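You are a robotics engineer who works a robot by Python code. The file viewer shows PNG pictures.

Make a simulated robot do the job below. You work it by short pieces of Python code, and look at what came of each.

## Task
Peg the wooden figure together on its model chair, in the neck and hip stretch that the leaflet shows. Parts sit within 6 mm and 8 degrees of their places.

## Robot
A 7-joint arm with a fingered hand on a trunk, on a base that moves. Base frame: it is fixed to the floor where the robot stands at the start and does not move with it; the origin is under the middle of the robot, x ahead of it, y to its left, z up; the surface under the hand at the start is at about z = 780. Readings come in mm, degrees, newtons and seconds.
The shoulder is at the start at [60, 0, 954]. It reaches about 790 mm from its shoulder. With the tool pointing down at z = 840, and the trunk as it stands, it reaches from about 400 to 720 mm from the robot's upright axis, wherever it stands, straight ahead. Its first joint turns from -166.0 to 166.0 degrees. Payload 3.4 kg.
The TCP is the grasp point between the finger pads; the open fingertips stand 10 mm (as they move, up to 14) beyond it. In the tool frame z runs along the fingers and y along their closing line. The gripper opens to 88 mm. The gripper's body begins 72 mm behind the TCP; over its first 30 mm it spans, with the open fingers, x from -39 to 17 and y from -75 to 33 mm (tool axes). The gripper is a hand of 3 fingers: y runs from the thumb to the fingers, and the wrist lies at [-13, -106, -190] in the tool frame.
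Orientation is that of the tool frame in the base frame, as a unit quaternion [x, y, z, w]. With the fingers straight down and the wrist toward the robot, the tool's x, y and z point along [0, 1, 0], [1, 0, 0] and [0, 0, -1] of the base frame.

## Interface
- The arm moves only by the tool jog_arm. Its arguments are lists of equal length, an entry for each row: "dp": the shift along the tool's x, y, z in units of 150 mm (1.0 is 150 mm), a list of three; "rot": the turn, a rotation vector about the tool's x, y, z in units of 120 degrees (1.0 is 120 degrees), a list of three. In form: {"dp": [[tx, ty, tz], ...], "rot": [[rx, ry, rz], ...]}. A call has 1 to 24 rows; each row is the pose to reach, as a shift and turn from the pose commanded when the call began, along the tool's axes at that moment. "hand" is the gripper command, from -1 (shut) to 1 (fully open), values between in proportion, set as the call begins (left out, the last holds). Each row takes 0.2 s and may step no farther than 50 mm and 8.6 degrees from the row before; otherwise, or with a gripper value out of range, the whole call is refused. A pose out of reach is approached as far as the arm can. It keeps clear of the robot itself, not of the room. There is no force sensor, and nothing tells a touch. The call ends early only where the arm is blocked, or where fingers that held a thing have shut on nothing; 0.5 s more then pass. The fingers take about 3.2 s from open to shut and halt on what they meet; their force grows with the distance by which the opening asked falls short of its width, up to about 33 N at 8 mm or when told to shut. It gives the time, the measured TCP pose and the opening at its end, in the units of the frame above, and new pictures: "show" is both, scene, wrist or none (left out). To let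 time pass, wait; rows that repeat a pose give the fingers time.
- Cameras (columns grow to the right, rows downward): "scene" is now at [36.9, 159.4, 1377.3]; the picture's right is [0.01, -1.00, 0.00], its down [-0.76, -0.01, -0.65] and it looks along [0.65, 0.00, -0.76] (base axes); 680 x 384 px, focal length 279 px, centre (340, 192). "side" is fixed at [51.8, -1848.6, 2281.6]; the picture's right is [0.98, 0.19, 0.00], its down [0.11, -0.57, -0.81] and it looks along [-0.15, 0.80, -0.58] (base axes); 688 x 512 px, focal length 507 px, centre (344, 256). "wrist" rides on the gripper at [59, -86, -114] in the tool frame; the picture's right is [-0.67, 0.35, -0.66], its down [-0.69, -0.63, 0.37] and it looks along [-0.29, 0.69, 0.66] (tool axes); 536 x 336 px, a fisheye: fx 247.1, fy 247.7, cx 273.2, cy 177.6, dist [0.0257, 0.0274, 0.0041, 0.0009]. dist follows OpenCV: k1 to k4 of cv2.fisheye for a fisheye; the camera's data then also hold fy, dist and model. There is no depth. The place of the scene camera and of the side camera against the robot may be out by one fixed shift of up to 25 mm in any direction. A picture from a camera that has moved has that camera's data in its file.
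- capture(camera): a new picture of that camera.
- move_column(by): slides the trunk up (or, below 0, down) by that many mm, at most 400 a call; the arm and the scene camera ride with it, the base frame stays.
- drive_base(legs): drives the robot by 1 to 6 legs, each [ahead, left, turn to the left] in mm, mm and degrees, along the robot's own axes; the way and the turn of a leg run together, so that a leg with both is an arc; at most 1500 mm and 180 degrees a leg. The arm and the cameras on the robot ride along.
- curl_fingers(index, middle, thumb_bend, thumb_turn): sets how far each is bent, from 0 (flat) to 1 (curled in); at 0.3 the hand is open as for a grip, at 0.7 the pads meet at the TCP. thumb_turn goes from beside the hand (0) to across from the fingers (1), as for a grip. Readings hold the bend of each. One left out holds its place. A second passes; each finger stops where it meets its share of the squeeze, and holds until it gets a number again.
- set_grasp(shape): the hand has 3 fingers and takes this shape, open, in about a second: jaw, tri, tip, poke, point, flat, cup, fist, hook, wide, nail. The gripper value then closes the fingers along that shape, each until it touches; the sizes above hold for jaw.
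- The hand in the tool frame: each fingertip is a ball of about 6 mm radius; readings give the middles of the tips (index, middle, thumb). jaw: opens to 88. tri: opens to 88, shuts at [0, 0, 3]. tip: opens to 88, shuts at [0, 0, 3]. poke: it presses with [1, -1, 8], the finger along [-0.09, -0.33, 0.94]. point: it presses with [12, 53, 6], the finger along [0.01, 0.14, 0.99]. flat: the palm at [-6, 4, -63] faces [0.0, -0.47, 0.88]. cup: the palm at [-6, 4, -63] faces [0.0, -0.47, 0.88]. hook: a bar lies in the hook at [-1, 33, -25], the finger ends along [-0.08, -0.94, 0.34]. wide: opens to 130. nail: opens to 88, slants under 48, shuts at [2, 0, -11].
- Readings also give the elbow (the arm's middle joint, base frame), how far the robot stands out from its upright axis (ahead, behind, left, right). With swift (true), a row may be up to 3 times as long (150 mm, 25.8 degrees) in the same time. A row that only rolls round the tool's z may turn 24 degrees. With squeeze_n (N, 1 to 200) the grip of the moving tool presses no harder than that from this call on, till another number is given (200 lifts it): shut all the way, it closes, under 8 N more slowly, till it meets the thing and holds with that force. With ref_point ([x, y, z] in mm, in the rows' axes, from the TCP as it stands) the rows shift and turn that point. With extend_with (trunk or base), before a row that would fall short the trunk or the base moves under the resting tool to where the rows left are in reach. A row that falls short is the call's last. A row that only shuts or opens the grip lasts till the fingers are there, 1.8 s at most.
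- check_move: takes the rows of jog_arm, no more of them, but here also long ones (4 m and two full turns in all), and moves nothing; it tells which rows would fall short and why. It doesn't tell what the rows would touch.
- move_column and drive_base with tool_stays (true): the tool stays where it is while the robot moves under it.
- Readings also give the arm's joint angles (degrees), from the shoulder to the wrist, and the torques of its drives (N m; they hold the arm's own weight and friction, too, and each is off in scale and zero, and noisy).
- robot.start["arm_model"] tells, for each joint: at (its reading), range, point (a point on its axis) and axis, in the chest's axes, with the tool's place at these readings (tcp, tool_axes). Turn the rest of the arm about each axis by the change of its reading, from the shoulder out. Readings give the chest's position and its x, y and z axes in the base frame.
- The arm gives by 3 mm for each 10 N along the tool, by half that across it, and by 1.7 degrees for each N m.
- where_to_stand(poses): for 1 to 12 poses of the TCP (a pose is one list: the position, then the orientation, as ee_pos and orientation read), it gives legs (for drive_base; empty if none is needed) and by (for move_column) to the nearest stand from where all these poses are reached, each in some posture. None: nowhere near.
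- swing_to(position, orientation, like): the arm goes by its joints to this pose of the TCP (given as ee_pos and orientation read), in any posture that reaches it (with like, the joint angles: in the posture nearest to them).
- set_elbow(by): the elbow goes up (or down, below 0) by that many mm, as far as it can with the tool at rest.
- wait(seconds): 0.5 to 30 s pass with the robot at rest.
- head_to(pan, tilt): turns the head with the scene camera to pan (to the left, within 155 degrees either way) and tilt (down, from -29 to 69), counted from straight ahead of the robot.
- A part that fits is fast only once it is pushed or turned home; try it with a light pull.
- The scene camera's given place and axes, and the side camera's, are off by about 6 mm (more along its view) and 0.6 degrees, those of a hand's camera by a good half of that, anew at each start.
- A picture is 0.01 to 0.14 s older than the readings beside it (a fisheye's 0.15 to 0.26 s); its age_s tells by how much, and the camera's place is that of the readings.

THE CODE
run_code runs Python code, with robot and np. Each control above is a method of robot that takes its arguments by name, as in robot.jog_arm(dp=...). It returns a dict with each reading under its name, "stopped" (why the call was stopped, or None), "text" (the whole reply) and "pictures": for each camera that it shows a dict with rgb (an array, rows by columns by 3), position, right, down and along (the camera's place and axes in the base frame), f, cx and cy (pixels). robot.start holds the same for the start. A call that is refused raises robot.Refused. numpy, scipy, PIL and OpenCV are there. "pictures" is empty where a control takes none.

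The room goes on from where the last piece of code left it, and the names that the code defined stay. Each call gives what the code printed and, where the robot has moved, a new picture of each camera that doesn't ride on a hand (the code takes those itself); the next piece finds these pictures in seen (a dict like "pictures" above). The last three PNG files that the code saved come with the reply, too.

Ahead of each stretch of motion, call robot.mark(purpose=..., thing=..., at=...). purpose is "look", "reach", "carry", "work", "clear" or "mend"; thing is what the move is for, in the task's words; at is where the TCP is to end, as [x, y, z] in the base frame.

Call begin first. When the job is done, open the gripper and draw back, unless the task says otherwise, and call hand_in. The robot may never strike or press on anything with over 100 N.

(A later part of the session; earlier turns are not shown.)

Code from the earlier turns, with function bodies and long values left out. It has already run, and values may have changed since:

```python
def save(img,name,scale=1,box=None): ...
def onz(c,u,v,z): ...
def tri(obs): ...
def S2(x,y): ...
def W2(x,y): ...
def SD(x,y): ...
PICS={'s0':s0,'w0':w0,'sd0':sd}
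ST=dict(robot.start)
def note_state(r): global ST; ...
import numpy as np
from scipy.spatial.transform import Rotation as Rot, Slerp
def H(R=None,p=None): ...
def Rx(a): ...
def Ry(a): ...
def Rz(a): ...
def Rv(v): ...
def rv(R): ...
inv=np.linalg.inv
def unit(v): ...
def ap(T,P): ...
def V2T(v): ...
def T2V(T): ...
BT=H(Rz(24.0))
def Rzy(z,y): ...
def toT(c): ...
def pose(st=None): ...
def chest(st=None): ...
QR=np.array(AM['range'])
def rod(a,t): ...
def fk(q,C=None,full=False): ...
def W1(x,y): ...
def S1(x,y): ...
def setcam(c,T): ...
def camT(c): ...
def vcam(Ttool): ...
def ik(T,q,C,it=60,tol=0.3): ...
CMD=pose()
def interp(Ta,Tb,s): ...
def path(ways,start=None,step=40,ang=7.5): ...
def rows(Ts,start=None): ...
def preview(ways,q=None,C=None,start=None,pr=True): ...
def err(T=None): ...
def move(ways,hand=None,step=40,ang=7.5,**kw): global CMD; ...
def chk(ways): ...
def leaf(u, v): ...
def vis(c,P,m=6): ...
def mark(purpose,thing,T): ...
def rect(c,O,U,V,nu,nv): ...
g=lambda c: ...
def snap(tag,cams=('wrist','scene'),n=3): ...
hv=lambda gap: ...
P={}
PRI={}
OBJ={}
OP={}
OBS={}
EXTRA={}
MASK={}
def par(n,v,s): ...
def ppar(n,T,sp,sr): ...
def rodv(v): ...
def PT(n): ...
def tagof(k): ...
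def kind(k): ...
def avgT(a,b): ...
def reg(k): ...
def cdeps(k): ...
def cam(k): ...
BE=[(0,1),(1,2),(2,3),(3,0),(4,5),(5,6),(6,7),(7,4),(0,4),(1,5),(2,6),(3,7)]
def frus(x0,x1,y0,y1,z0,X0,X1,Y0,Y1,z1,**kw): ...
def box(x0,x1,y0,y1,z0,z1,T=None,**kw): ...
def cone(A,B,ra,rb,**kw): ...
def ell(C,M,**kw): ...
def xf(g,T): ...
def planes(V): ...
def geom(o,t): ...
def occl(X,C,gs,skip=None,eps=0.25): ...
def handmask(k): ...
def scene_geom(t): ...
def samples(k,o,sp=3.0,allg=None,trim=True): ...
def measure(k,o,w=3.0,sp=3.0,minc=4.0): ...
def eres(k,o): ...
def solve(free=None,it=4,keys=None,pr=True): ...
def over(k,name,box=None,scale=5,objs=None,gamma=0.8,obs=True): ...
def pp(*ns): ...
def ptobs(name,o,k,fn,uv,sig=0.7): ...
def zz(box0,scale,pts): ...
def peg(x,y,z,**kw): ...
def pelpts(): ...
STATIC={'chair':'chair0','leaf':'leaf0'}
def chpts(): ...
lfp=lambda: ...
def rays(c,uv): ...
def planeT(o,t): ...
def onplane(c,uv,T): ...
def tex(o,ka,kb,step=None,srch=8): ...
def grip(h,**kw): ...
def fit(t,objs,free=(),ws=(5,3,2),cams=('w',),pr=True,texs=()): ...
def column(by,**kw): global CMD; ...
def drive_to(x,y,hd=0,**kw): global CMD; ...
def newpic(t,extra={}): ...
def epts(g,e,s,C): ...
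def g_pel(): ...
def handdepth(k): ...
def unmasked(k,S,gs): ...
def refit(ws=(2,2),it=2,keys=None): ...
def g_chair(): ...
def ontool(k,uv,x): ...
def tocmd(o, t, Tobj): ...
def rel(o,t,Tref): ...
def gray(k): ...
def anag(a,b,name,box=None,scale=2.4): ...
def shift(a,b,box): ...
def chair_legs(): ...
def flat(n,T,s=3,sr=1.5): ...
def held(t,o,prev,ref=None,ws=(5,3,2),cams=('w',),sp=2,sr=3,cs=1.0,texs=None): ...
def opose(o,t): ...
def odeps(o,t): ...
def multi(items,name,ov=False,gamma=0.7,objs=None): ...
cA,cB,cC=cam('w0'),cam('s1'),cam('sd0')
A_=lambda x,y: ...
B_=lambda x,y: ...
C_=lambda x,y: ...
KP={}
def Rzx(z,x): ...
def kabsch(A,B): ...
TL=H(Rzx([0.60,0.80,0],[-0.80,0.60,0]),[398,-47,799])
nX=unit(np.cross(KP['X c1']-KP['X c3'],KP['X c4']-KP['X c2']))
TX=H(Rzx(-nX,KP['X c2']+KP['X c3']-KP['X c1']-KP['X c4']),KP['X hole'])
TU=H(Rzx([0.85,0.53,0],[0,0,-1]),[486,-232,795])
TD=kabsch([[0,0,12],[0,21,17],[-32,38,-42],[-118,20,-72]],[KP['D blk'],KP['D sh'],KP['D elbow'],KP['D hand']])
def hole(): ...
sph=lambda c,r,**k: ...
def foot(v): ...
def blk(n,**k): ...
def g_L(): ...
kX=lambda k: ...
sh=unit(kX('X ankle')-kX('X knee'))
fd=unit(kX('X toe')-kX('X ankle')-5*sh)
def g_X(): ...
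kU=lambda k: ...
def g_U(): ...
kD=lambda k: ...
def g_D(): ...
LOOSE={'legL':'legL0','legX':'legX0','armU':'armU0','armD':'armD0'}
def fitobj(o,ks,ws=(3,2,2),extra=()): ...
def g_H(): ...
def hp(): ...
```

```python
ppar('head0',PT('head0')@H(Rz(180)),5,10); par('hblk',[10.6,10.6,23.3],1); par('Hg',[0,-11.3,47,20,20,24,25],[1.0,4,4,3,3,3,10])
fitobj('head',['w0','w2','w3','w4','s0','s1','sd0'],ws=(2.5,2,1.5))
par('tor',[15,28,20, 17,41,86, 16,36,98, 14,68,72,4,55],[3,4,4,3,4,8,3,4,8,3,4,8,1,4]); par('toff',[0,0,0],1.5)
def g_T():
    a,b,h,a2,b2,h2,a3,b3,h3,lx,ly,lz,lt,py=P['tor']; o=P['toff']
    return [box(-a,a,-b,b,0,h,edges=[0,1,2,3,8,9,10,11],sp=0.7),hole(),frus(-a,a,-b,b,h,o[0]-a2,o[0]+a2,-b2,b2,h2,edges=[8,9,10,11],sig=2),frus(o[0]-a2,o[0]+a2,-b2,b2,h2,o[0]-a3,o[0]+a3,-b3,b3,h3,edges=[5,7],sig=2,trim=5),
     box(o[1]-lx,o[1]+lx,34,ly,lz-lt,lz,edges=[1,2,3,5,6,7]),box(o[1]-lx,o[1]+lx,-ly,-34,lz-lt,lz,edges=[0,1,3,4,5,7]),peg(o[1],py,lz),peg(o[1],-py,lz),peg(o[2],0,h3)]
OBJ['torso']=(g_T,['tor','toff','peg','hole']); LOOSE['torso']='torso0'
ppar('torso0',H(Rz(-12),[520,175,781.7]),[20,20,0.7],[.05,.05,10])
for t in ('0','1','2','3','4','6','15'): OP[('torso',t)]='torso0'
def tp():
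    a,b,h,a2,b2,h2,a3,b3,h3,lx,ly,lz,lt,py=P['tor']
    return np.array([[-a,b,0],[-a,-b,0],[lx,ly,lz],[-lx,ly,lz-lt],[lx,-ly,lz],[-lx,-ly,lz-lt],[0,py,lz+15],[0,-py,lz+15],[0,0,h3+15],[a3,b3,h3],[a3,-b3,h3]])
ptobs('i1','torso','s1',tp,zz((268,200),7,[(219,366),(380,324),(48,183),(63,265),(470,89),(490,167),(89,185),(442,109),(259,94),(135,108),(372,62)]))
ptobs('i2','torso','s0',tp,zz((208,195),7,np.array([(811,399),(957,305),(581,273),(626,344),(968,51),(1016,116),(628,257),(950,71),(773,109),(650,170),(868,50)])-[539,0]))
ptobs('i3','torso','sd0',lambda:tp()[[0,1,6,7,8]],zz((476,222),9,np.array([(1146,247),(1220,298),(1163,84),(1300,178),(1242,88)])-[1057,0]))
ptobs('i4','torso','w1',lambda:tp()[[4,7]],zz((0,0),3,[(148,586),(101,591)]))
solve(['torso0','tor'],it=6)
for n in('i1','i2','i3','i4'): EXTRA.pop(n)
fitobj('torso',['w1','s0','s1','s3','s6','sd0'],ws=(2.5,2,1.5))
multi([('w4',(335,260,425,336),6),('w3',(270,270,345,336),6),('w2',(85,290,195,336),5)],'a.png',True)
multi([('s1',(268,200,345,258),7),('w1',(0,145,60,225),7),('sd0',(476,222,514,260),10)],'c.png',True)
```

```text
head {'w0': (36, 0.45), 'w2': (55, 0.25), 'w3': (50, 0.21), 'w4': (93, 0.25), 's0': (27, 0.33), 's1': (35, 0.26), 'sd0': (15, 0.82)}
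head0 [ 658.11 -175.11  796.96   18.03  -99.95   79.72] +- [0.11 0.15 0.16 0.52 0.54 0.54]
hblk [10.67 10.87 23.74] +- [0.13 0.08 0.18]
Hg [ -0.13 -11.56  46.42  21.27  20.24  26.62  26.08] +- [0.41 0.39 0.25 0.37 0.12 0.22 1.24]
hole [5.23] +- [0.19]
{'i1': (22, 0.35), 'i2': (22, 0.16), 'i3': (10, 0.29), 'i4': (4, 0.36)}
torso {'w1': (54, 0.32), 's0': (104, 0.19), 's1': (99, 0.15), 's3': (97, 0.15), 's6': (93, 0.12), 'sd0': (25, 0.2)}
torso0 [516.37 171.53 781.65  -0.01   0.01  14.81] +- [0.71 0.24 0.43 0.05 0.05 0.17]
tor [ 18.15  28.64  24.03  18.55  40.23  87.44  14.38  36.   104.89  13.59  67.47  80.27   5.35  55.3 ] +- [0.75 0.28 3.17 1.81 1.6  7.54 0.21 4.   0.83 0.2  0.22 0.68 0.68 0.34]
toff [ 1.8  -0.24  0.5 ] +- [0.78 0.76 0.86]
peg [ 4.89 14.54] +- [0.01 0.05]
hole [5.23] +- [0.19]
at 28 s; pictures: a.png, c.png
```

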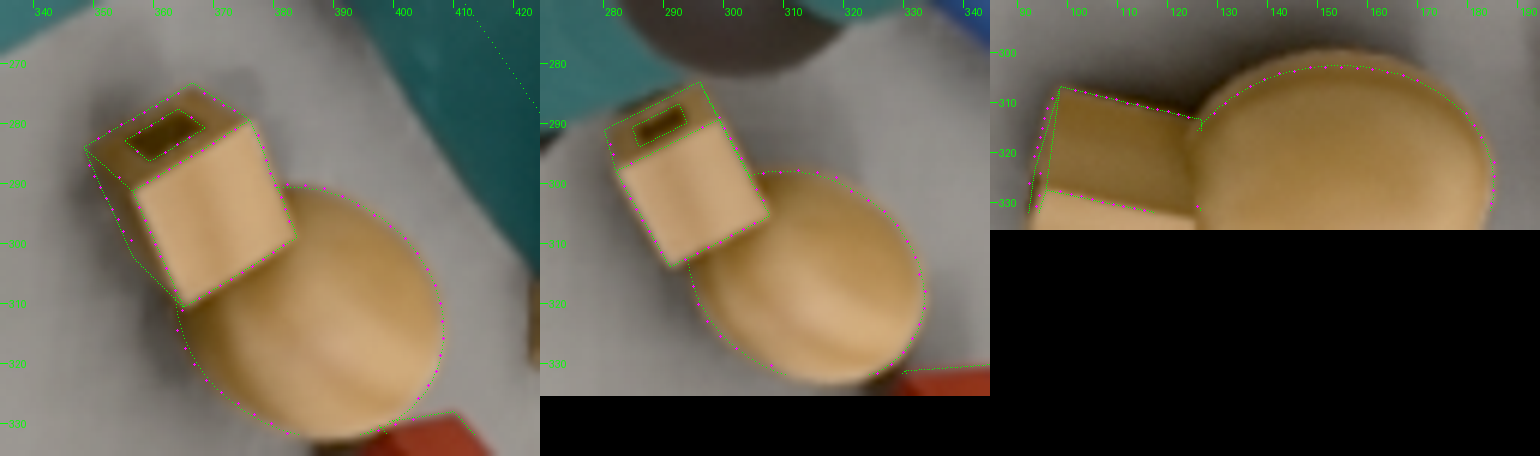

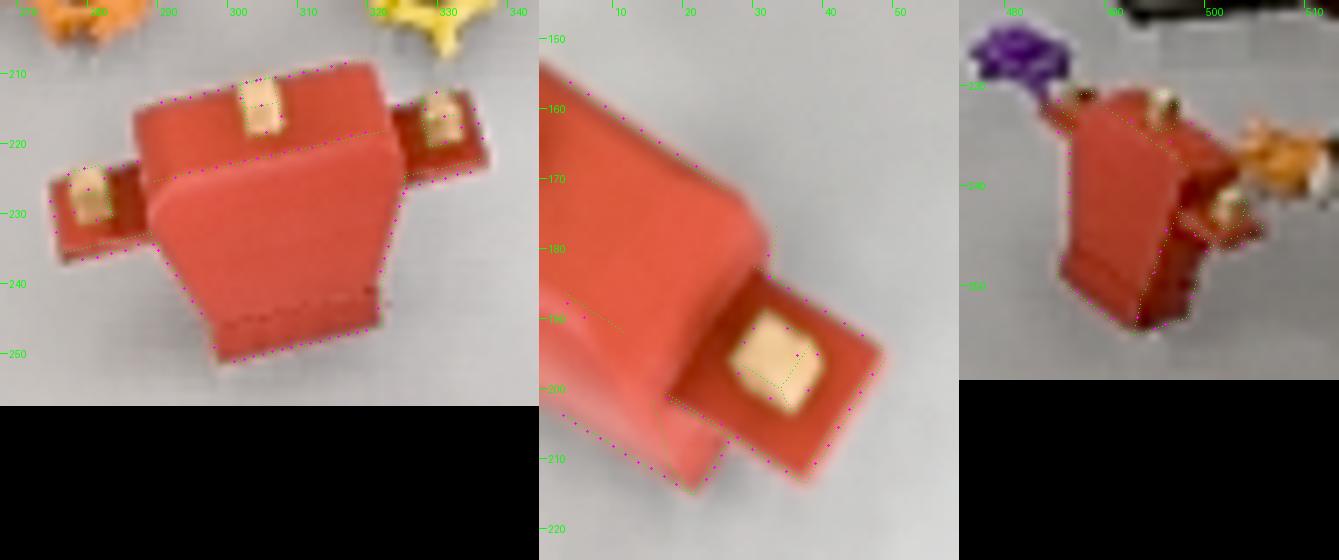

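```python
print(tri([(cam('w1'),274/2.5,189/2.5),(cam('w6'),88/2.5,471/2.5)]))
c=cam('s1')
OTH={}
for k,(u,v,r) in {'green':(275,176,32),'orange':(278,198,32),'yellow':(329,198,32),'purple':(228,227,32),'red':(232,261,30),'blue':(155,193,32),'wa1':(363,214,16),'wa2':(413,187,16),'stand':(205,187,80)}.items():
    OTH[k]=(onz(c,u,v,790),r); print(k,OTH[k][0])
print('rod top',tri([(c,177,135),(cam('s0'),58,178)]),tri([(c,177,135),(cam('s6'),231,208)]))
print('table',[onz(c,u,v,781.7) for u,v in ((51,291),(400,297.5),(588,299.5),(523,180))])
print('straight leg',onz(c,445,170,799),onz(c,516,176,795))
lib7='''
def hand_spheres(h):
    S=[]
    def seg(a,b,ra,rb,n):
        for s in np.linspace(0,1,n): S.append(np.r_[np.array(a)*(1-s)+np.array(b)*s,ra*(1-s)+rb*s])
    f=lambda v:np.interp(h,[6,23,50],v)
    for xs in ((5,7,9,11),(-9,-11,-13,-15)):
        tip=[xs[0],h,3]; dip=[xs[1],f([20,33,54]),f([-7,-10,-12])]; pip=[xs[2],f([33,41,53]),f([-27,-30,-35])]; mcp=[xs[3],24,-66]
        seg(tip,dip,6.3,7,4); seg(dip,pip,7,8,4); seg(pip,mcp,8,9.5,6)
    ip=[0,-f([19,31,48]),-15]; mc=[0,-f([32,37,44]),-48]
    seg([0,-h,3],ip,6.5,8,4); seg(ip,mc,8,11,5); seg(mc,[-3,-38,-85],12,17,4)
    for x in (-24,2):
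        seg([x,16,-82],[x,-58,-95],15,17,6); seg([x,5,-98],[x,-40,-120],16,20,4)
    seg([-13,-58,-126],[-13,-106,-190],40,50,4)
    seg([10,-82,-128],[62,-96,-122],14,19,4)
    return np.array(S)
def arm_spheres(q,C):
    _,J,_=fk(q,C,True); S=[]
    for a,b,r in ((5,4,48),(4,3,58),(3,1,55)):
        for s in np.linspace(0,1,6): S.append(np.r_[J[a]*(1-s)+J[b]*s,r])
    return np.array(S)
def sdist(X,g):
    if g['t']=='box':
        N,d=planes(g['V']); e=X@N.T-d; return np.where(e.max(1)>0,np.linalg.norm(e.clip(0),axis=1),e.max(1))
    if g['t']=='cone':
        a,b=g['V']; s=((X-a)@(b-a)/max((b-a)@(b-a),1e-6)).clip(0,1); return np.linalg.norm(X-a-np.outer(s,b-a),axis=1)-(g['r'][0]*(1-s)+g['r'][1]*s)
    v=X-g['V'][0]; n=np.linalg.norm(v@inv(g['M']).T,axis=1); return np.linalg.norm(v,axis=1)*(1-1/n)
def clear(S,env,n=3):
    out=[]
    for k,gs in env.items():
        D=np.min([sdist(S[:,:3],g) for g in gs if not g.get('ghost')],0)-S[:,3]; out.append((round(float(D.min()),1),k,int(D.argmin())))
    return sorted(out)[:n]
def HS(T,h): S=hand_spheres(h); S[:,:3]=ap(T,S[:,:3]); return S
def og(o,T): return [xf(g,T) for g in OBJ[o][0]()]
def obj_spheres(o,T):
    S=[]
    for g in og(o,T):
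        if g.get('ghost'): continue
        if g['t']=='box':
            for a,b in BE: S+=[np.r_[g['V'][a]*(1-s)+g['V'][b]*s,0] for s in (0,.25,.5,.75,1)]
        elif g['t']=='cone': S+=[np.r_[g['V'][0]*(1-s)+g['V'][1]*s,g['r'][0]*(1-s)+g['r'][1]*s] for s in np.linspace(0,1,10)]
        else: S.append(np.r_[g['V'][0],np.linalg.norm(g['M'],axis=0).max()])
    return np.array(S)
def wpose(n): return PT(STATIC['chair'])@PT(n) if n.startswith('m_') else PT(n)
def env(skip=(),C=None):
    E={o:og(o,wpose(n)) for o,n in {**STATIC,**LOOSE}.items() if o not in skip}
    E['chairlegs']=[xf(g,wpose(STATIC['chair'])) for g in chair_legs()]
    zt=P['zt'][0]
    E['table']=[box(0,620,0,1290,zt-25,zt,T=H(Rz(-0.8),[362,-423,0]))]
    E['wall']=[box(995,1100,-1500,1500,0,2500)]
    E['leaf2']=[box(0,301,0,420,-3,0,T=H(Rz(-0.8)@Ry(-60),[787,252,785]))]
    for k,(p,r) in OTH.items(): E[k]=[box(p[0]-r,p[0]+r,p[1]-r,p[1]+r,zt,zt+(30 if r>20 else 10))]
    E['rod']=[cone([665,530,790],[640,530,960],10,10)]
    E['straight']=[cone([745,-185,799],[735,-400,799],24,20)]
    if C is not None: E['platform']=[box(-100,168,-104,190,-222,-153,T=C)]; E['mast']=[cone(ap(C,[-40,160,-150]),ap(C,[-20,160,430]),30,60)]
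    return E
'''
open('lib7.py','w').write(lib7); exec(lib7)
```

```text
(array([798.64, 257.95, 782.51]), [array([-0.4, -0.3]), array([0.9, 0.4])])
green [732.22 283.37 790.  ]
orange [649.37 263.36 790.  ]
yellow [648.69 125.42 790.  ]
purple [556.48 374.66 790.  ]
red [464.38 342.24 790.  ]
blue [668.85 602.78 790.  ]
wa1 [594.64  36.71 790.  ]
wa2 [ 687.53 -109.44  790.  ]
stand [690.31 472.74 790.  ]
rod top (array([766.01, 526.1 , 912.71]), [array([-0.2, -0.3]), array([0.5, 0.3])]) (array([695.99, 478.72, 964.36]), [array([-0.8,  0.4]), array([ 0.7, -0.4])])
table [array([401.18, 714.15, 781.7 ]), array([382.64, -28.59, 781.7 ]), array([ 375.93, -423.55,  781.7 ]), array([ 720.77, -438.24,  781.7 ])]
straight leg [ 745.6  -211.69  799.  ] [ 724.21 -412.77  795.  ]
at 28 s; pictures: none, as the robot has not moved
```

```python
lib7=lib7.replace("box(0,620,0,1290,zt-25,zt,T=H(Rz(-0.8),[362,-423,0]))","box(0,605,0,1140,zt-25,zt,T=H(Rz(-1.0),[376,-425,0]))").replace("[787,252,785]","[792,255,783]").replace("cone([665,530,790],[640,530,960],10,10)","cone([690,465,790],[696,479,966],14,14)"); exec(lib7)
def pegL(side): 
    v=P['pel']; return wpose('m_pelvis')@H(None,[-v[6],side*v[7],v[5]])
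FL=pegL(-1); FX=pegL(1)
E0=env(); E1=env(['legL'])
print('leg in place',clear(obj_spheres('legL',FL),E1))
def gL(phi,psi,xg,dep=2):
    z=np.array([0,-np.cos(np.radians(phi)),-np.sin(np.radians(phi))]); R=Rzx(z,[1,0,0])@Ry(psi)
    return H(R,np.array([xg,0,16.4])-R@[-1,0,dep])
for phi in (10,20,25):
  for psi in (0,15,30):
    for xg in (-45,-52):
        g=gL(phi,psi,xg); T=FL@g
        print(phi,psi,xg,'pick',clear(HS(PT('legL0')@g,26),E0,2),'place',clear(HS(T,26),E1,3),'wrist',ap(T,[-13,-106,-190]).round())
```

```text
leg in place [(-3.2, 'pelvis', 60), (-1.7, 'chairlegs', 9), (4.9, 'chair', 85)]
10 0 -45 pick [(4.6, 'legL', 0), (5.1, 'table', 14)] place [(-22.6, 'leaf2', 64), (5.9, 'chair', 39), (9.4, 'green', 64)] wrist [803. 309. 856.]
10 0 -52 pick [(4.7, 'legL', 28), (4.9, 'table', 14)] place [(-16.4, 'leaf2', 64), (5.3, 'green', 64), (12.9, 'chair', 39)] wrist [796. 309. 857.]
10 15 -45 pick [(3.2, 'table', 14), (4.6, 'legL', 0)] place [(-12.6, 'leaf2', 68), (-5.5, 'green', 64), (12.5, 'chair', 28)] wrist [754. 300. 856.]
10 15 -52 pick [(2.9, 'table', 14), (4.7, 'legL', 28)] place [(-16.5, 'leaf2', 68), (-5.3, 'green', 64), (19.5, 'chair', 28)] wrist [747. 300. 856.]
10 30 -45 pick [(1.4, 'table', 14), (4.7, 'legL', 28)] place [(-8.0, 'green', 64), (0.1, 'orange', 64), (4.2, 'leaf2', 68)] wrist [709. 278. 854.]
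10 30 -52 pick [(1.1, 'table', 14), (4.7, 'legL', 28)] place [(-7.8, 'green', 64), (-3.2, 'orange', 64), (10.4, 'leaf2', 68)] wrist [702. 278. 854.]
20 0 -45 pick [(0.8, 'table', 14), (4.6, 'legL', 0)] place [(-9.2, 'leaf2', 67), (8.0, 'chair', 37), (12.3, 'pelvis', 37)] wrist [805. 318. 893.]
20 0 -52 pick [(0.6, 'table', 14), (4.7, 'legL', 28)] place [(-13.7, 'leaf2', 67), (14.7, 'chair', 37), (19.3, 'pelvis', 37)] wrist [798. 318. 894.]
20 15 -45 pick [(-1.1, 'table', 14), (4.6, 'legL', 0)] place [(-14.9, 'leaf2', 68), (12.5, 'chair', 28), (17.8, 'pelvis', 28)] wrist [755. 309. 892.]
20 15 -52 pick [(-1.4, 'table', 14), (4.7, 'legL', 28)] place [(-8.7, 'leaf2', 68), (19.5, 'chair', 28), (24.7, 'pelvis', 28)] wrist [748. 309. 892.]
20 30 -45 pick [(-2.8, 'table', 14), (4.7, 'legL', 28)] place [(12.3, 'chair', 28), (17.5, 'leaf2', 68), (17.6, 'pelvis', 28)] wrist [710. 289. 885.]
20 30 -52 pick [(-3.1, 'table', 14), (4.7, 'legL', 28)] place [(19.3, 'chair', 28), (23.6, 'leaf2', 68), (23.9, 'green', 64)] wrist [703. 289. 886.]
25 0 -45 pick [(-1.3, 'table', 14), (4.6, 'legL', 0)] place [(-16.2, 'leaf2', 67), (10.1, 'chair', 37), (12.5, 'pelvis', 37)] wrist [805. 320. 912.]
25 0 -52 pick [(-1.5, 'table', 14), (4.8, 'legL', 28)] place [(-15.3, 'leaf2', 67), (16.4, 'chair', 37), (19.4, 'pelvis', 37)] wrist [798. 320. 913.]
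25 15 -45 pick [(-3.1, 'table', 14), (4.6, 'legL', 0)] place [(-8.1, 'leaf2', 68), (12.5, 'chair', 28), (17.7, 'pelvis', 28)] wrist [756. 312. 910.]
25 15 -52 pick [(-3.4, 'table', 14), (4.7, 'legL', 28)] place [(-2.0, 'leaf2', 68), (19.5, 'chair', 28), (24.6, 'pelvis', 28)] wrist [749. 312. 910.]
25 30 -45 pick [(-4.8, 'table', 14), (4.7, 'legL', 28)] place [(12.3, 'chair', 28), (17.5, 'pelvis', 28), (24.3, 'leaf2', 68)] wrist [710. 292. 902.]
25 30 -52 pick [(-5.0, 'table', 14), (4.7, 'legL', 28)] place [(19.3, 'chair', 28), (24.5, 'pelvis', 28), (30.5, 'leaf2', 68)] wrist [703. 292. 902.]
at 28 s; pictures: none, as the robot has not moved
```

```python
def gL2(phi,psi,xg,dep=2):
    z=np.array([0,-np.cos(np.radians(phi)),-np.sin(np.radians(phi))]); R=Rzx(z,[-1,0,0])@Ry(-psi)
    return H(R,np.array([xg,0,16.4])-R@[-1,0,dep])
for phi in (0,10,20):
  for psi in (-15,0,15):
    for xg in (-50,):
        g=gL2(phi,psi,xg); T=FL@g
        print(phi,psi,xg,'pick',clear(HS(PT('legL0')@g,26),E0,2),'place',clear(HS(T,26),E1,3),'wrist',ap(T,[-13,-106,-190]).round(),ap(PT('legL0')@g,[-13,-106,-190]).round())
def render(Ttool,E,ref='w15',name=None,cols=None):
    c=dict(vcam(Ttool)); setcam(c,Ttool@PT('TC')); yy,xx=np.mgrid[:336,:536]; D=rays(c,np.stack([xx.ravel(),yy.ravel()],1).astype(float)); C=c['position']
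    zb=np.full(len(D),1e9); im=np.full((len(D),3),200.)
    col={'pelvis':(60,130,230),'legL':(30,60,200),'legX':(90,60,220),'chair':(70,70,70),'torso':(230,90,60),'armU':(230,30,30),'armD':(230,30,80),'head':(230,180,100)}
    for o,gs in E.items():
        if o not in col: continue
        for g in gs:
            if g.get('ghost'): continue
            if g['t']=='box':
                N,d=planes(g['V']); den=D@N.T
                with np.errstate(all='ignore'): t=(d-N@C)/den
                a=np.where(den<0,t,-1e9); t0=a.max(1); hit=(t0<np.where(den>=0,t,1e9).min(1))&(t0>0)&(t0<zb); zb[hit]=t0[hit]
                cc=(240,200,120) if abs(np.linalg.norm(g['V'][1]-g['V'][0])-9.8)<0.5 else col[o]
                im[hit]=np.outer(np.array([.5,1,.7,.6,.75,.85])[a.argmax(1)[hit]],cc)
            else:
                ss=[(g['V'][0]*(1-s)+g['V'][1]*s,g['r'][0]*(1-s)+g['r'][1]*s) for s in np.linspace(0,1,20)] if g['t']=='cone' else [(g['V'][0],np.linalg.norm(g['M'],axis=0).mean())]
                for p,r in ss:
                    b=D@(p-C); q=b*b-(p-C)@(p-C)+r*r; t0=b-np.sqrt(q.clip(0)); hit=(q>0)&(t0>0)&(t0<zb); zb[hit]=t0[hit]; im[hit]=np.outer(.5+.5*np.sqrt(q[hit])/r,col[o])
    im=im.reshape(336,536,3); hd=handdepth(ref); m=hd<zb.reshape(336,536); im[m]=PICS[ref]['rgb'][m]
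    return im.astype(np.uint8)
ims=[]
for phi,psi in ((20,0),(20,-15),(0,0),(20,15)):
    To=H(None,[0,0,19])@FL; ims.append(render(To@gL2(phi,psi,-50),{**E1,'legL':og('legL',To)}))
save(np.vstack([np.hstack(ims[:2]),np.hstack(ims[2:])]),'a.png',1.3)
```

```text
0 -15 -50 pick [(4.9, 'legL', 0), (6.8, 'table', 14)] place [(-12.7, 'chair', 26), (-6.4, 'pelvis', 27), (1.0, 'leaf2', 64)] wrist [ 877.  283. 1031.] [464.  53. 985.]
0 0 -50 pick [(4.9, 'legL', 14), (8.4, 'table', 0)] place [(-4.0, 'chair', 41), (8.5, 'pelvis', 27), (35.6, 'leaf2', 61)] wrist [ 828.  293. 1033.] [504.  23. 993.]
0 15 -50 pick [(4.9, 'legL', 14), (6.9, 'table', 0)] place [(11.0, 'chair', 14), (16.5, 'pelvis', 14), (49.7, 'chairlegs', 17)] wrist [ 777.  290. 1034.] [545.  -6. 988.]
10 -15 -50 pick [(4.9, 'legL', 0), (5.3, 'table', 28)] place [(-7.9, 'chair', 24), (-7.8, 'pelvis', 26), (14.7, 'leaf2', 63)] wrist [ 878.  262. 1061.] [481.  78. 964.]
10 0 -50 pick [(4.9, 'legL', 14), (5.0, 'table', 28)] place [(3.3, 'chair', 25), (7.9, 'pelvis', 26), (44.9, 'chairlegs', 20)] wrist [ 828.  271. 1064.] [522.  50. 972.]
10 15 -50 pick [(4.8, 'table', 28), (4.9, 'legL', 14)] place [(10.9, 'chair', 14), (16.4, 'pelvis', 14), (49.2, 'chairlegs', 16)] wrist [ 778.  268. 1065.] [563.  20. 967.]
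20 -15 -50 pick [(0.9, 'table', 28), (5.0, 'legL', 0)] place [(-5.4, 'chair', 23), (-3.8, 'pelvis', 25), (29.4, 'leaf2', 64)] wrist [ 878.  236. 1087.] [496. 100. 939.]
20 0 -50 pick [(0.7, 'table', 28), (4.9, 'legL', 14)] place [(4.5, 'chair', 23), (8.9, 'pelvis', 24), (45.5, 'chairlegs', 19)] wrist [ 829.  245. 1092.] [538.  73. 946.]
20 15 -50 pick [(0.5, 'table', 28), (4.9, 'legL', 14)] place [(10.9, 'chair', 14), (16.1, 'pelvis', 14), (48.8, 'chairlegs', 15)] wrist [ 779.  242. 1092.] [578.  43. 941.]
at 28 s; pictures: a.png
```

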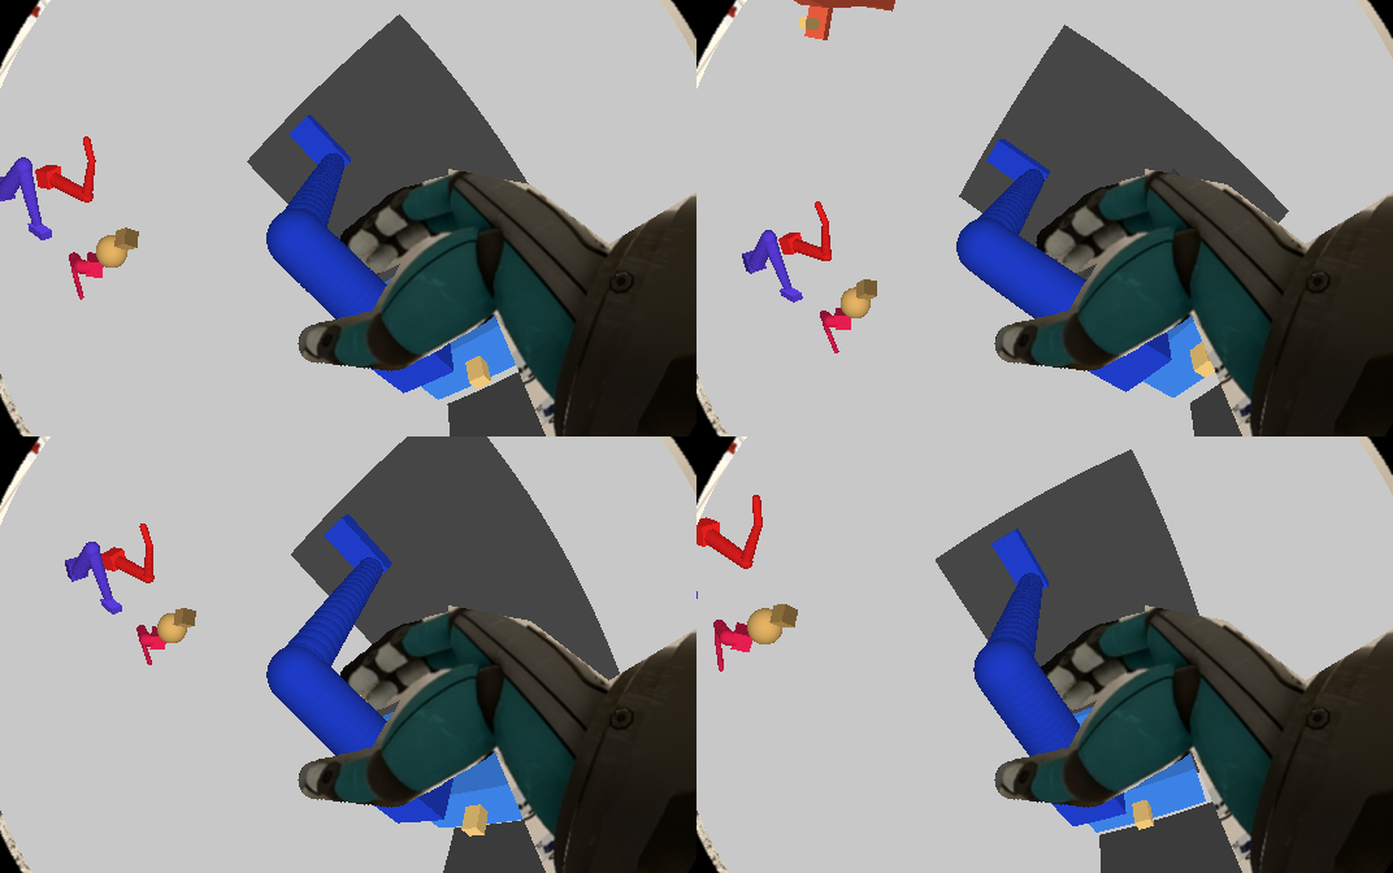

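```python
def sim(ways,q=None,C=None,start=None,h=30,E=None,obj=None,pr=True,step=40):
    q=np.array(ST['joint angles']) if q is None else q; C=chest() if C is None else C
    Ts=path(ways,start,step=step); worst=0;jump=0; best={}; lo=q.copy();hi=q.copy()
    E=E or env(C=C)
    for i,T in enumerate(Ts):
        qn,e=ik(T,q,C); worst=max(worst,e); jump=max(jump,np.abs(qn-q).max()); q=qn; lo=np.minimum(lo,q);hi=np.maximum(hi,q)
        L=[('hand',HS(T,h),E),('arm',arm_spheres(q,C)[:12],E)]
        if obj: L.append(('obj',obj_spheres(obj[0],T@obj[1]),E))
        for nm,S,EE in L:
            for d,k,j in clear(S,EE,4):
                if d<best.get((nm,k),(40,))[0]: best[(nm,k)]=(d,i,j)
    if pr: print('rows',len(Ts),'err %.1f jump %.1f'%(worst,jump),'q',q.round(0),'lo',lo.round(0),'hi',hi.round(0)); print('   ',sorted([(v,k) for k,v in best.items()])[:7])
    return q
def CB(x,y,z=None,hd=0): return H(Rz(hd),[x,y,chest()[2,3] if z is None else z])
g=gL2(12,0,-51); G=PT('legL0')@g; PRE=G@H(None,[0,0,-70])
q=sim([PRE,G],h=27); chk([PRE,G])
L1=H(None,[15,0,25])@G; L2=H(None,[80,0,70])@G
Tpre=H(None,[-25,0,30])@FL@g; sh=np.array([20,140,0])
M=interp(G,Tpre,0.5); M[:3,3]=[620,-50,950]
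T2=H(None,-sh+[-60,0,10])@Tpre
q=sim([L1,L2,M,T2],q=q,start=G,h=21,E=env(['legL'],chest()),obj=('legL',inv(g)))
C2=H(None,sh)@chest()
q=sim([Tpre,FL@g],q=q,C=C2,start=H(None,sh)@T2,h=21,E=env(['legL'],C2),obj=('legL',inv(g)))
save(np.hstack([render(PRE,E0,'w3'),render(G,E0)]),'a.png',1.2)
```

```text
rows 19 err 0.2 jump 20.2 q [-59.  61. -53. 140.  23.  38. 111.] lo [-87.  23. -78.  98. -20.   9.  18.] hi [-12.  61.  -8. 143.  23.  49. 111.]
    [((3.9, 18, 28), ('hand', 'table')), ((5.9, 18, 14), ('hand', 'legL')), ((19.4, 18, 41), ('hand', 'platform')), ((31.5, 8, 11), ('arm', 'mast'))]
every row is in reach
fingertips at the last pose, as now bent (base frame): [[437.0, 98.0, 801.0], [423.0, 99.0, 802.0], [444.0, 155.0, 790.0]]
rows 25 err 147.0 jump 24.8 q [ -57.  118. -116.  127.   98.   94.  172.] lo [ -69.   57. -118.  112.   14.   38.  108.] hi [-56. 118. -53. 140.  98. 102. 172.]
    [((-4.1, 19, 11), ('arm', 'platform')), ((19.0, 1, 81), ('obj', 'armU')), ((20.3, 0, 9), ('obj', 'platform')), ((25.8, 0, 0), ('obj', 'table')), ((30.0, 0, 28), ('hand', 'table')), ((34.1, 0, 41), ('hand', 'platform'))]
rows 3 err 354.6 jump 78.6 q [-101.   52.  -84.  122.   86.    6.  172.] lo [-101.   52. -116.  121.   86.    6.  172.] hi [-56. 118. -84. 127. 107.  94. 172.]
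    [((-6.0, 2, 11), ('arm', 'mast')), ((-3.2, 2, 60), ('obj', 'pelvis')), ((-1.7, 2, 9), ('obj', 'chairlegs')), ((4.7, 2, 24), ('hand', 'chair')), ((4.9, 2, 85), ('obj', 'chair')), ((6.7, 0, 11), ('arm', 'platform')), ((9.1, 2, 26), ('hand', 'pelvis'))]
at 28 s; pictures: scene, side, a.png
```

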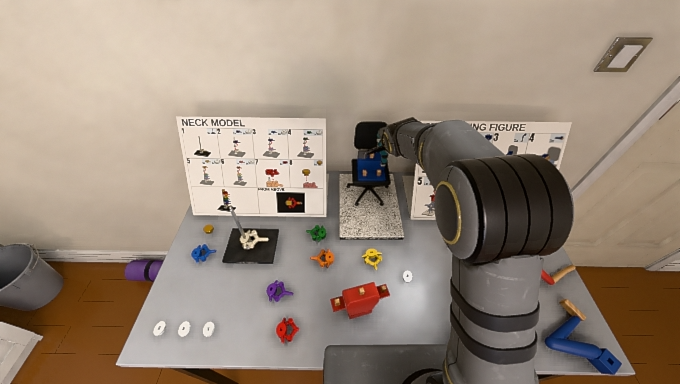

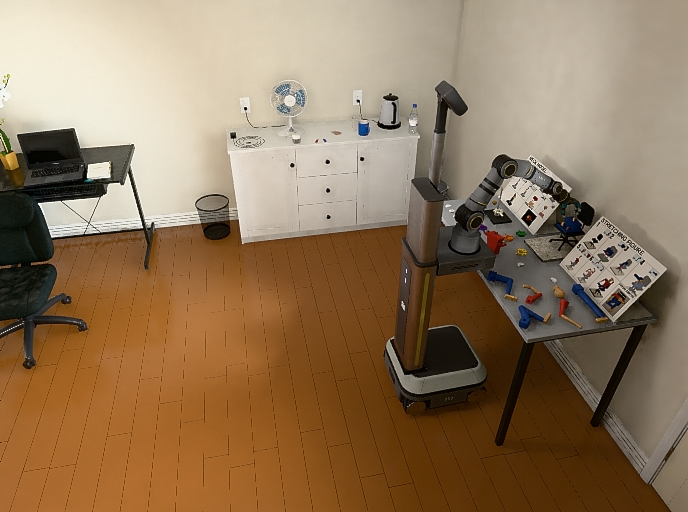

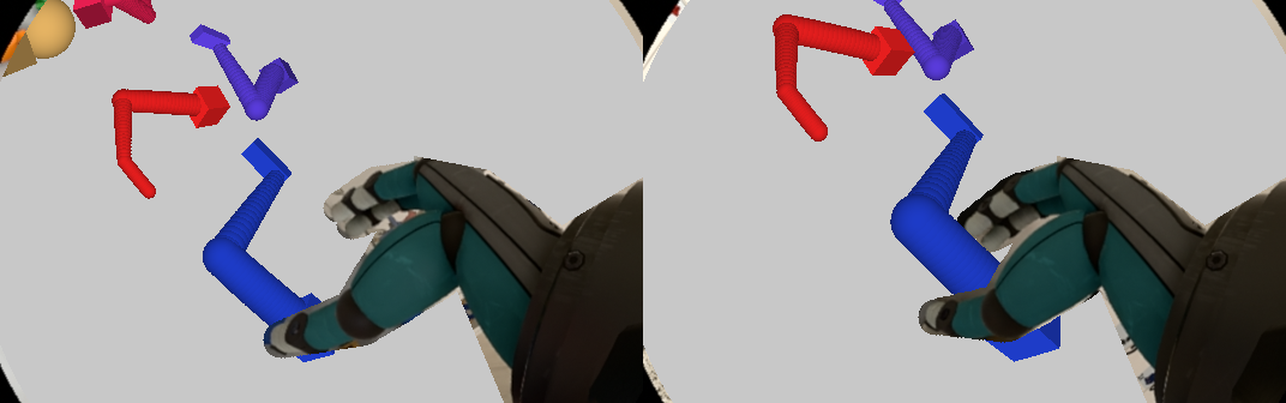

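```python
def ik(T,q,C,it=60,tol=0.3,nb=4):
    q=np.array(q,float)
    for i in range(it):
        Tq,Pj,A=fk(q,C,True)
        e=np.r_[T[:3,3]-Tq[:3,3],np.radians(rv(T[:3,:3]@Tq[:3,:3].T))*200]
        if np.linalg.norm(e)<tol and i>=nb: break
        J=np.vstack([np.cross(A,Tq[:3,3]-Pj).T,A.T*200]); J0=J.copy()
        for rep in range(2):
            dq=np.degrees(J.T@np.linalg.solve(J@J.T+25*np.eye(6),e))
            bad=((q<=QR[:,0]+1e-6)&(dq<0))|((q>=QR[:,1]-1e-6)&(dq>0))
            if not bad.any(): break
            J[:,bad]=0
        if i<nb:
            n=np.linalg.svd(J0)[2][-1]; d=np.zeros(7); d[2]=-q[2]*0.5
            d+=((QR[:,0]+20-q).clip(0)-(q-QR[:,1]+20).clip(0))*1.5
            dq+=n*np.clip(n@d,-2.5,2.5)
        m=np.abs(dq).max()
        if m>20: dq*=20/m
        q=np.clip(q+dq,QR[:,0],QR[:,1])
    return q,np.linalg.norm(e)
def iks(T,C,n=10):
    rng=np.random.default_rng(0); out=[]
    for i in range(n):
        q,e=ik(T,[0,20,0,90,rng.uniform(-150,150),rng.uniform(-90,90),rng.uniform(-160,160)],C,it=100,nb=70)
        if e<1 and not any(np.abs(q-o).max()<15 for o in out): out.append(q.round(0))
    return out
for b in ((232,61),(250,200),(150,60)):
    print(b,'pick',iks(G,CB(*b)),'place',iks(FL@g,CB(*b)))
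```

```text
(232, 61) pick [array([  2.,  36.,   0., 140., 129., -50.,  -6.]), array([-22.,  39., -21., 140., -35.,  41., 161.]), array([141., -45., 144., 140., 164., -37., -35.]), array([ 109.,  -77.,  120.,  140., -132.,  -48.,  -89.])] place [array([-21.,  79.,  -0.,  23., -37.,  95., -67.]), array([-21.,  89.,  -0.,   4., -38., 102., -73.]), array([-21.,  79.,  -0.,  24., 143., -95., 113.])]
(250, 200) pick [array([ 34.,  37.,   0., 135., 101., -49., -13.]), array([ 25.,  38.,  -9., 135., -75.,  44., 166.]), array([161., -56., 132., 135., 160., -20., -55.]), array([ 144.,  -79.,  118.,  135., -128.,  -27., -115.])] place [array([ -7.,  57.,   0.,  64., -42.,  73., -65.]), array([ -7.,  57.,   0.,  64., 138., -73., 115.])]
(150, 60) pick [array([  1.,  41.,   0., 123., 136., -58., -18.]), array([ -8.,  42.,  -9., 123., -38.,  55., 158.]), array([ -56.,   70.,  -58.,  123., -153.,  -51.,  -75.])] place []
at 28 s; pictures: none, as the robot has not moved
```

```python
for phi in (15,20,25):
  for psi in (30,40,50):
        g=gL(phi,psi,-45,dep=3.5); T=FL@g; G=PT('legL0')@g
        print(phi,psi,'pick',clear(HS(G,24),E0,3),'place',clear(HS(T,26),E1,4),'wrist',ap(T,[-13,-106,-190]).round())
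g=gL(20,35,-45,3.5); G=PT('legL0')@g
for b in ((232,61),(150,60),(100,60),(100,0),(50,0),(200,150)):
    a=iks(G,CB(*b)); print(b,'pick',a,clear(HS(G,24),{'p':env(C=CB(*b))['platform']}),'place',iks(FL@g,CB(*b)))
To=H(None,[0,0,19])@FL
save(np.hstack([render(G@H(None,[0,0,-60]),E0,'w3'),render(To@g,{**E1,'legL':og('legL',To)})]),'a.png',1.3)
```

```text
15 30 pick [(1.0, 'table', 14), (2.7, 'legL', 28), (62.6, 'armU', 42)] place [(8.0, 'green', 64), (11.6, 'leaf2', 68), (13.1, 'chair', 28), (14.0, 'orange', 64)] wrist [708. 285. 870.]
15 40 pick [(-0.2, 'table', 14), (2.7, 'legL', 28), (47.0, 'armU', 42)] place [(3.3, 'orange', 64), (6.4, 'green', 64), (13.2, 'chair', 28), (18.6, 'pelvis', 28)] wrist [682. 265. 865.]
15 50 pick [(-1.2, 'table', 14), (2.7, 'legL', 28), (31.2, 'armU', 42)] place [(-2.7, 'orange', 64), (13.4, 'chair', 28), (13.6, 'green', 64), (18.8, 'pelvis', 28)] wrist [659. 241. 859.]
20 30 pick [(-1.0, 'table', 14), (2.7, 'legL', 28), (62.7, 'armU', 42)] place [(13.1, 'chair', 28), (18.3, 'pelvis', 28), (18.4, 'leaf2', 68), (24.2, 'green', 64)] wrist [709. 290. 886.]
20 40 pick [(-2.1, 'table', 14), (2.7, 'legL', 28), (47.1, 'armU', 42)] place [(13.2, 'chair', 28), (17.8, 'orange', 64), (18.5, 'pelvis', 28), (20.1, 'green', 64)] wrist [682. 270. 879.]
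20 50 pick [(-3.0, 'table', 14), (2.7, 'legL', 28), (31.2, 'armU', 42)] place [(9.7, 'orange', 64), (13.4, 'chair', 28), (18.7, 'pelvis', 28), (22.4, 'green', 64)] wrist [660. 247. 871.]
25 30 pick [(-2.8, 'table', 14), (2.7, 'legL', 28), (62.7, 'armU', 42)] place [(13.1, 'chair', 28), (18.2, 'pelvis', 28), (25.3, 'leaf2', 68), (40.8, 'green', 64)] wrist [709. 293. 902.]
25 40 pick [(-3.9, 'table', 14), (2.7, 'legL', 28), (47.0, 'armU', 42)] place [(13.3, 'chair', 28), (18.4, 'pelvis', 28), (32.6, 'orange', 64), (34.5, 'green', 64)] wrist [683. 274. 894.]
25 50 pick [(-4.8, 'table', 14), (2.7, 'legL', 28), (31.2, 'armU', 42)] place [(13.4, 'chair', 28), (18.6, 'pelvis', 28), (22.5, 'orange', 64), (33.0, 'green', 64)] wrist [660. 251. 884.]
(232, 61) pick [array([  46.,   41.,   -0.,  121.,   19.,   54., -100.]), array([ 89.,  55.,  44., 121., 155., -55., 117.])] [(61.4, 'p', 33)] place [array([ -35.,   74.,   -9.,   73.,   87., -100.,  -24.]), array([-35.,  74.,  -9.,  73., -93., 100., 156.])]
(150, 60) pick [array([ 37.,  48.,  -0., 106.,  23.,  61., -92.]), array([ 78.,  63.,  47., 106., 156., -61., 123.])] [(122.4, 'p', 68)] place [array([-25.,  94.,  -1.,  30.,  73., -96., -45.]), array([ -25.,   95.,   -1.,   30., -107.,   96.,  135.]), array([ -8., 109.,  80.,  30., 164., 105., 118.])]
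(100, 60) pick [array([  26.,   53.,   -9.,   94., -148.,  -68.,   88.]), array([ 33.,  53.,  -0.,  94.,  25.,  66., -87.]), array([ 70.,  68.,  47.,  94., 157., -65., 126.])] [(166.9, 'p', 68)] place []
(100, 0) pick [array([  22.,   49.,   -5.,  103., -146.,  -61.,   92.]), array([ 26.,  49.,   0., 103.,  30.,  60., -86.]), array([ 68.,  66.,  50., 103., 156., -58., 133.])] [(154.2, 'p', 68)] place []
(50, 0) pick [array([  20.,   55.,   -5.,   89., -146.,  -67.,   98.]), array([ 23.,  55.,   0.,  89.,  30.,  65., -80.]), array([ 60.,  71.,  50.,  89., 157., -63., 134.])] [(203.6, 'p', 68)] place []
(200, 150) pick [array([ 52.,  51.,  -0.,  98.,  13.,  67., -98.]), array([ 85.,  62.,  40.,  98., 157., -69., 109.])] [(131.5, 'p', 1)] place [array([-20.,  73.,  -4.,  75.,  73., -97., -21.]), array([ -18.,   73.,   -2.,   74., -109.,   99.,  159.]), array([ 28., 114.,  81.,  75., 144., 115., 108.])]
at 28 s; pictures: a.png
```

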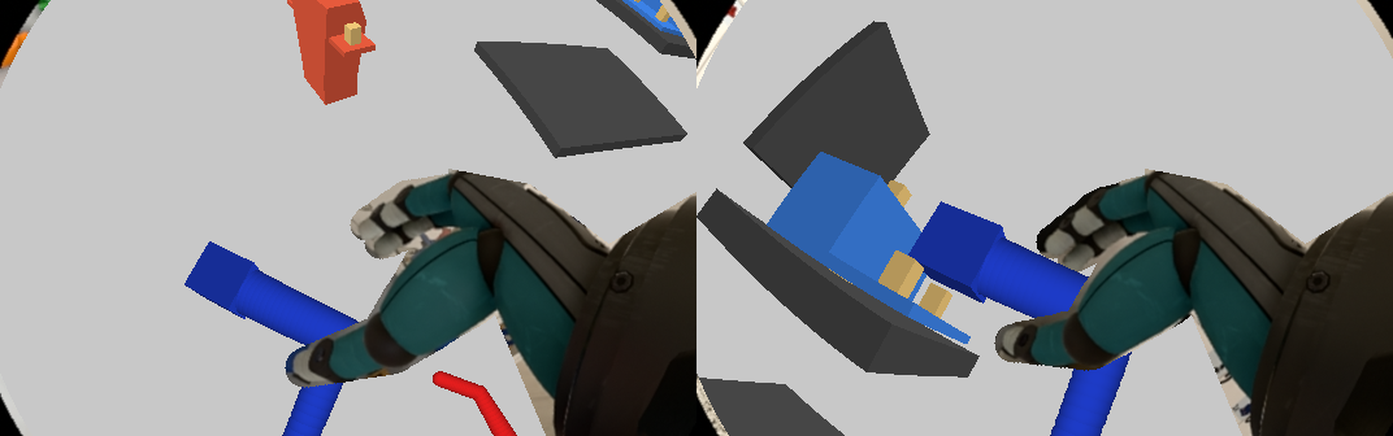

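```python
def jsim(q1,q0=None,C=None,h=30,E=None,obj=None,n=20):
    q0=np.array(ST['joint angles']) if q0 is None else q0; C=chest() if C is None else C; E=E or env(C=C); best={}; tr=[]
    for i,s in enumerate(np.linspace(0,1,n+1)):
        q=q0*(1-s)+np.array(q1)*s; T=fk(q,C); tr.append(T)
        L=[('hand',HS(T,h)),('arm',arm_spheres(q,C)[:12])]
        if obj: L.append(('obj',obj_spheres(obj[0],T@obj[1])))
        for nm,S in L:
            for d,k,j in clear(S,E,4):
                if d<best.get((nm,k),(60,))[0]: best[(nm,k)]=(d,i,j)
    print([t[:3,3].round().tolist() for t in tr[::n//5]]); print('   ',sorted([(v,k) for k,v in best.items()])[:7]); return tr
def swing(T,like):
    global CMD
    B=BT@T; r=robot.swing_to(position=B[:3,3].tolist(),orientation=Rot.from_matrix(B[:3,:3]).as_quat().tolist(),like=[float(v) for v in like]); note_state(r); CMD=T.copy()
    print('swing',r['stopped'],'t',ST['t'],'err',err(),ST['joint angles'],chest()[:3,3],ST['finger_gap']); return r
g=gL2(12,3,-51); G=PT('legL0')@g; PRE=G@H(None,[0,0,-90])
sh=np.array([18,139,0]); P0=H(None,-sh)@PRE; print(iks(P0,chest()),iks(PRE,CB(250,200)))
q1,e=ik(P0,[30,20,0,135,100,-50,-10],chest(),nb=40); print(q1,e); tr=jsim(q1)
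C2=CB(250,200); q=sim([G],q=q1,C=C2,start=PRE,h=27)
L1=H(None,[0,0,30])@G; Tpre=H(None,[-30,0,30])@FL@g
M=interp(G,Tpre,0.45); M[:3,3]=[620,-10,950]
M2=H(None,[-60,-10,10])@Tpre
q=sim([L1,M,M2,Tpre,FL@g],q=q,C=C2,start=G,h=21,E=env(['legL'],C2),obj=('legL',inv(g)))
```

```text
[array([ 31.,  18.,   0., 136., 119., -57., -37.]), array([ 31.,  18.,   0., 136., -61.,  57., 143.]), array([148., -41., 115., 136., 162., -37., -70.]), array([ 136.,  -73.,  100.,  136., -142.,  -42., -117.])] [array([ 31.,  18.,   0., 136., 119., -57., -37.]), array([ 31.,  18.,   0., 136., -61.,  57., 143.]), array([148., -40., 115., 136., 162., -37., -70.]), array([ 136.,  -73.,  100.,  136., -142.,  -42., -117.])]
[ 30.71  18.34   0.01 135.99 119.26 -56.86 -37.15] 4.952280443892192e-12
[[851.0, 102.0, 998.0], [852.0, 47.0, 992.0], [827.0, -50.0, 983.0], [747.0, -155.0, 956.0], [608.0, -216.0, 918.0], [449.0, -193.0, 888.0]]
    [((24.0, 6, 0), ('hand', 'leaf')), ((41.6, 0, 0), ('hand', 'pelvis')), ((56.5, 0, 6), ('hand', 'chair'))]
rows 3 err 0.0 jump 6.8 q [ 33.  38.  -1. 133. 105. -49. -19.] lo [ 31.  18.  -1. 133. 105. -57. -37.] hi [ 33.  38.   0. 136. 119. -49. -19.]
    [((3.9, 2, 28), ('hand', 'table')), ((5.9, 2, 14), ('hand', 'legL'))]
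rows 27 err 0.0 jump 10.4 q [ -8.  54.   0.  69. 136. -70. 115.] lo [ -8.  16.  -1.  69. 105. -70. -25.] hi [ 34.  54.   1. 135. 144. -49. 122.]
    [((-3.2, 26, 60), ('obj', 'pelvis')), ((-1.7, 26, 9), ('obj', 'chairlegs')), ((4.9, 26, 85), ('obj', 'chair')), ((7.2, 26, 24), ('hand', 'chair')), ((12.0, 26, 25), ('hand', 'pelvis')), ((19.7, 26, 85), ('obj', 'table')), ((25.9, 23, 94), ('obj', 'yellow'))]
at 28 s; pictures: none, as the robot has not moved
```

```python
def jpath(q1,T1,pw=None,n=12,q0=None,C=None,T0_=None):
    q0=np.array(ST['joint angles']) if q0 is None else np.array(q0); C=chest() if C is None else C; pw=np.ones(7) if pw is None else np.array(pw)
    d0=inv(fk(q0,C))@(CMD if T0_ is None else T0_); d1=inv(fk(q1,C))@T1
    dense=[fk(q0+(np.array(q1)-q0)*np.where(pw>=1,s**pw,1-(1-s)**(1/pw)),C)@interp(d0,d1,s) for s in np.linspace(0,1,301)]
    out=[];last=dense[0]
    for a,b in zip(dense[1:],dense[2:]):
        if np.linalg.norm(b[:3,3]-last[:3,3])>39 or np.linalg.norm(rv(last[:3,:3].T@b[:3,:3]))>7.4: out.append(a); last=a
    return out+[T1]
W=jpath(q1,P0,[1,.6,1,.55,1.2,.7,1]); q=sim(W)
if abs(q[5]-q1[5])<10:
    mark('reach','bent leg',G)
    move(W); snap(16)
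    newpic('16',LOOSE)
    over('w16','a.png',(0,0,536,336),2.5)
```

```text
rows 19 err 0.1 jump 10.4 q [ 31.  18.   0. 136. 119. -57. -37.] lo [-12.  18. -14.  98. -13. -57. -37.] hi [ 31.  25.   0. 136. 119.  10.  20.]
    [((33.7, 2, 14), ('hand', 'leaf'))]
t 32.0 pos [ 450.54 -193.04  888.4 ] err [1.67 0.14 0.39 0.1  0.04 0.02] gap 46.6 q [-16.7, 27.4, -48.4, 135.5, 139.5, -43.6, -51.9]
at 32 s; pictures: scene, side, a.png
```

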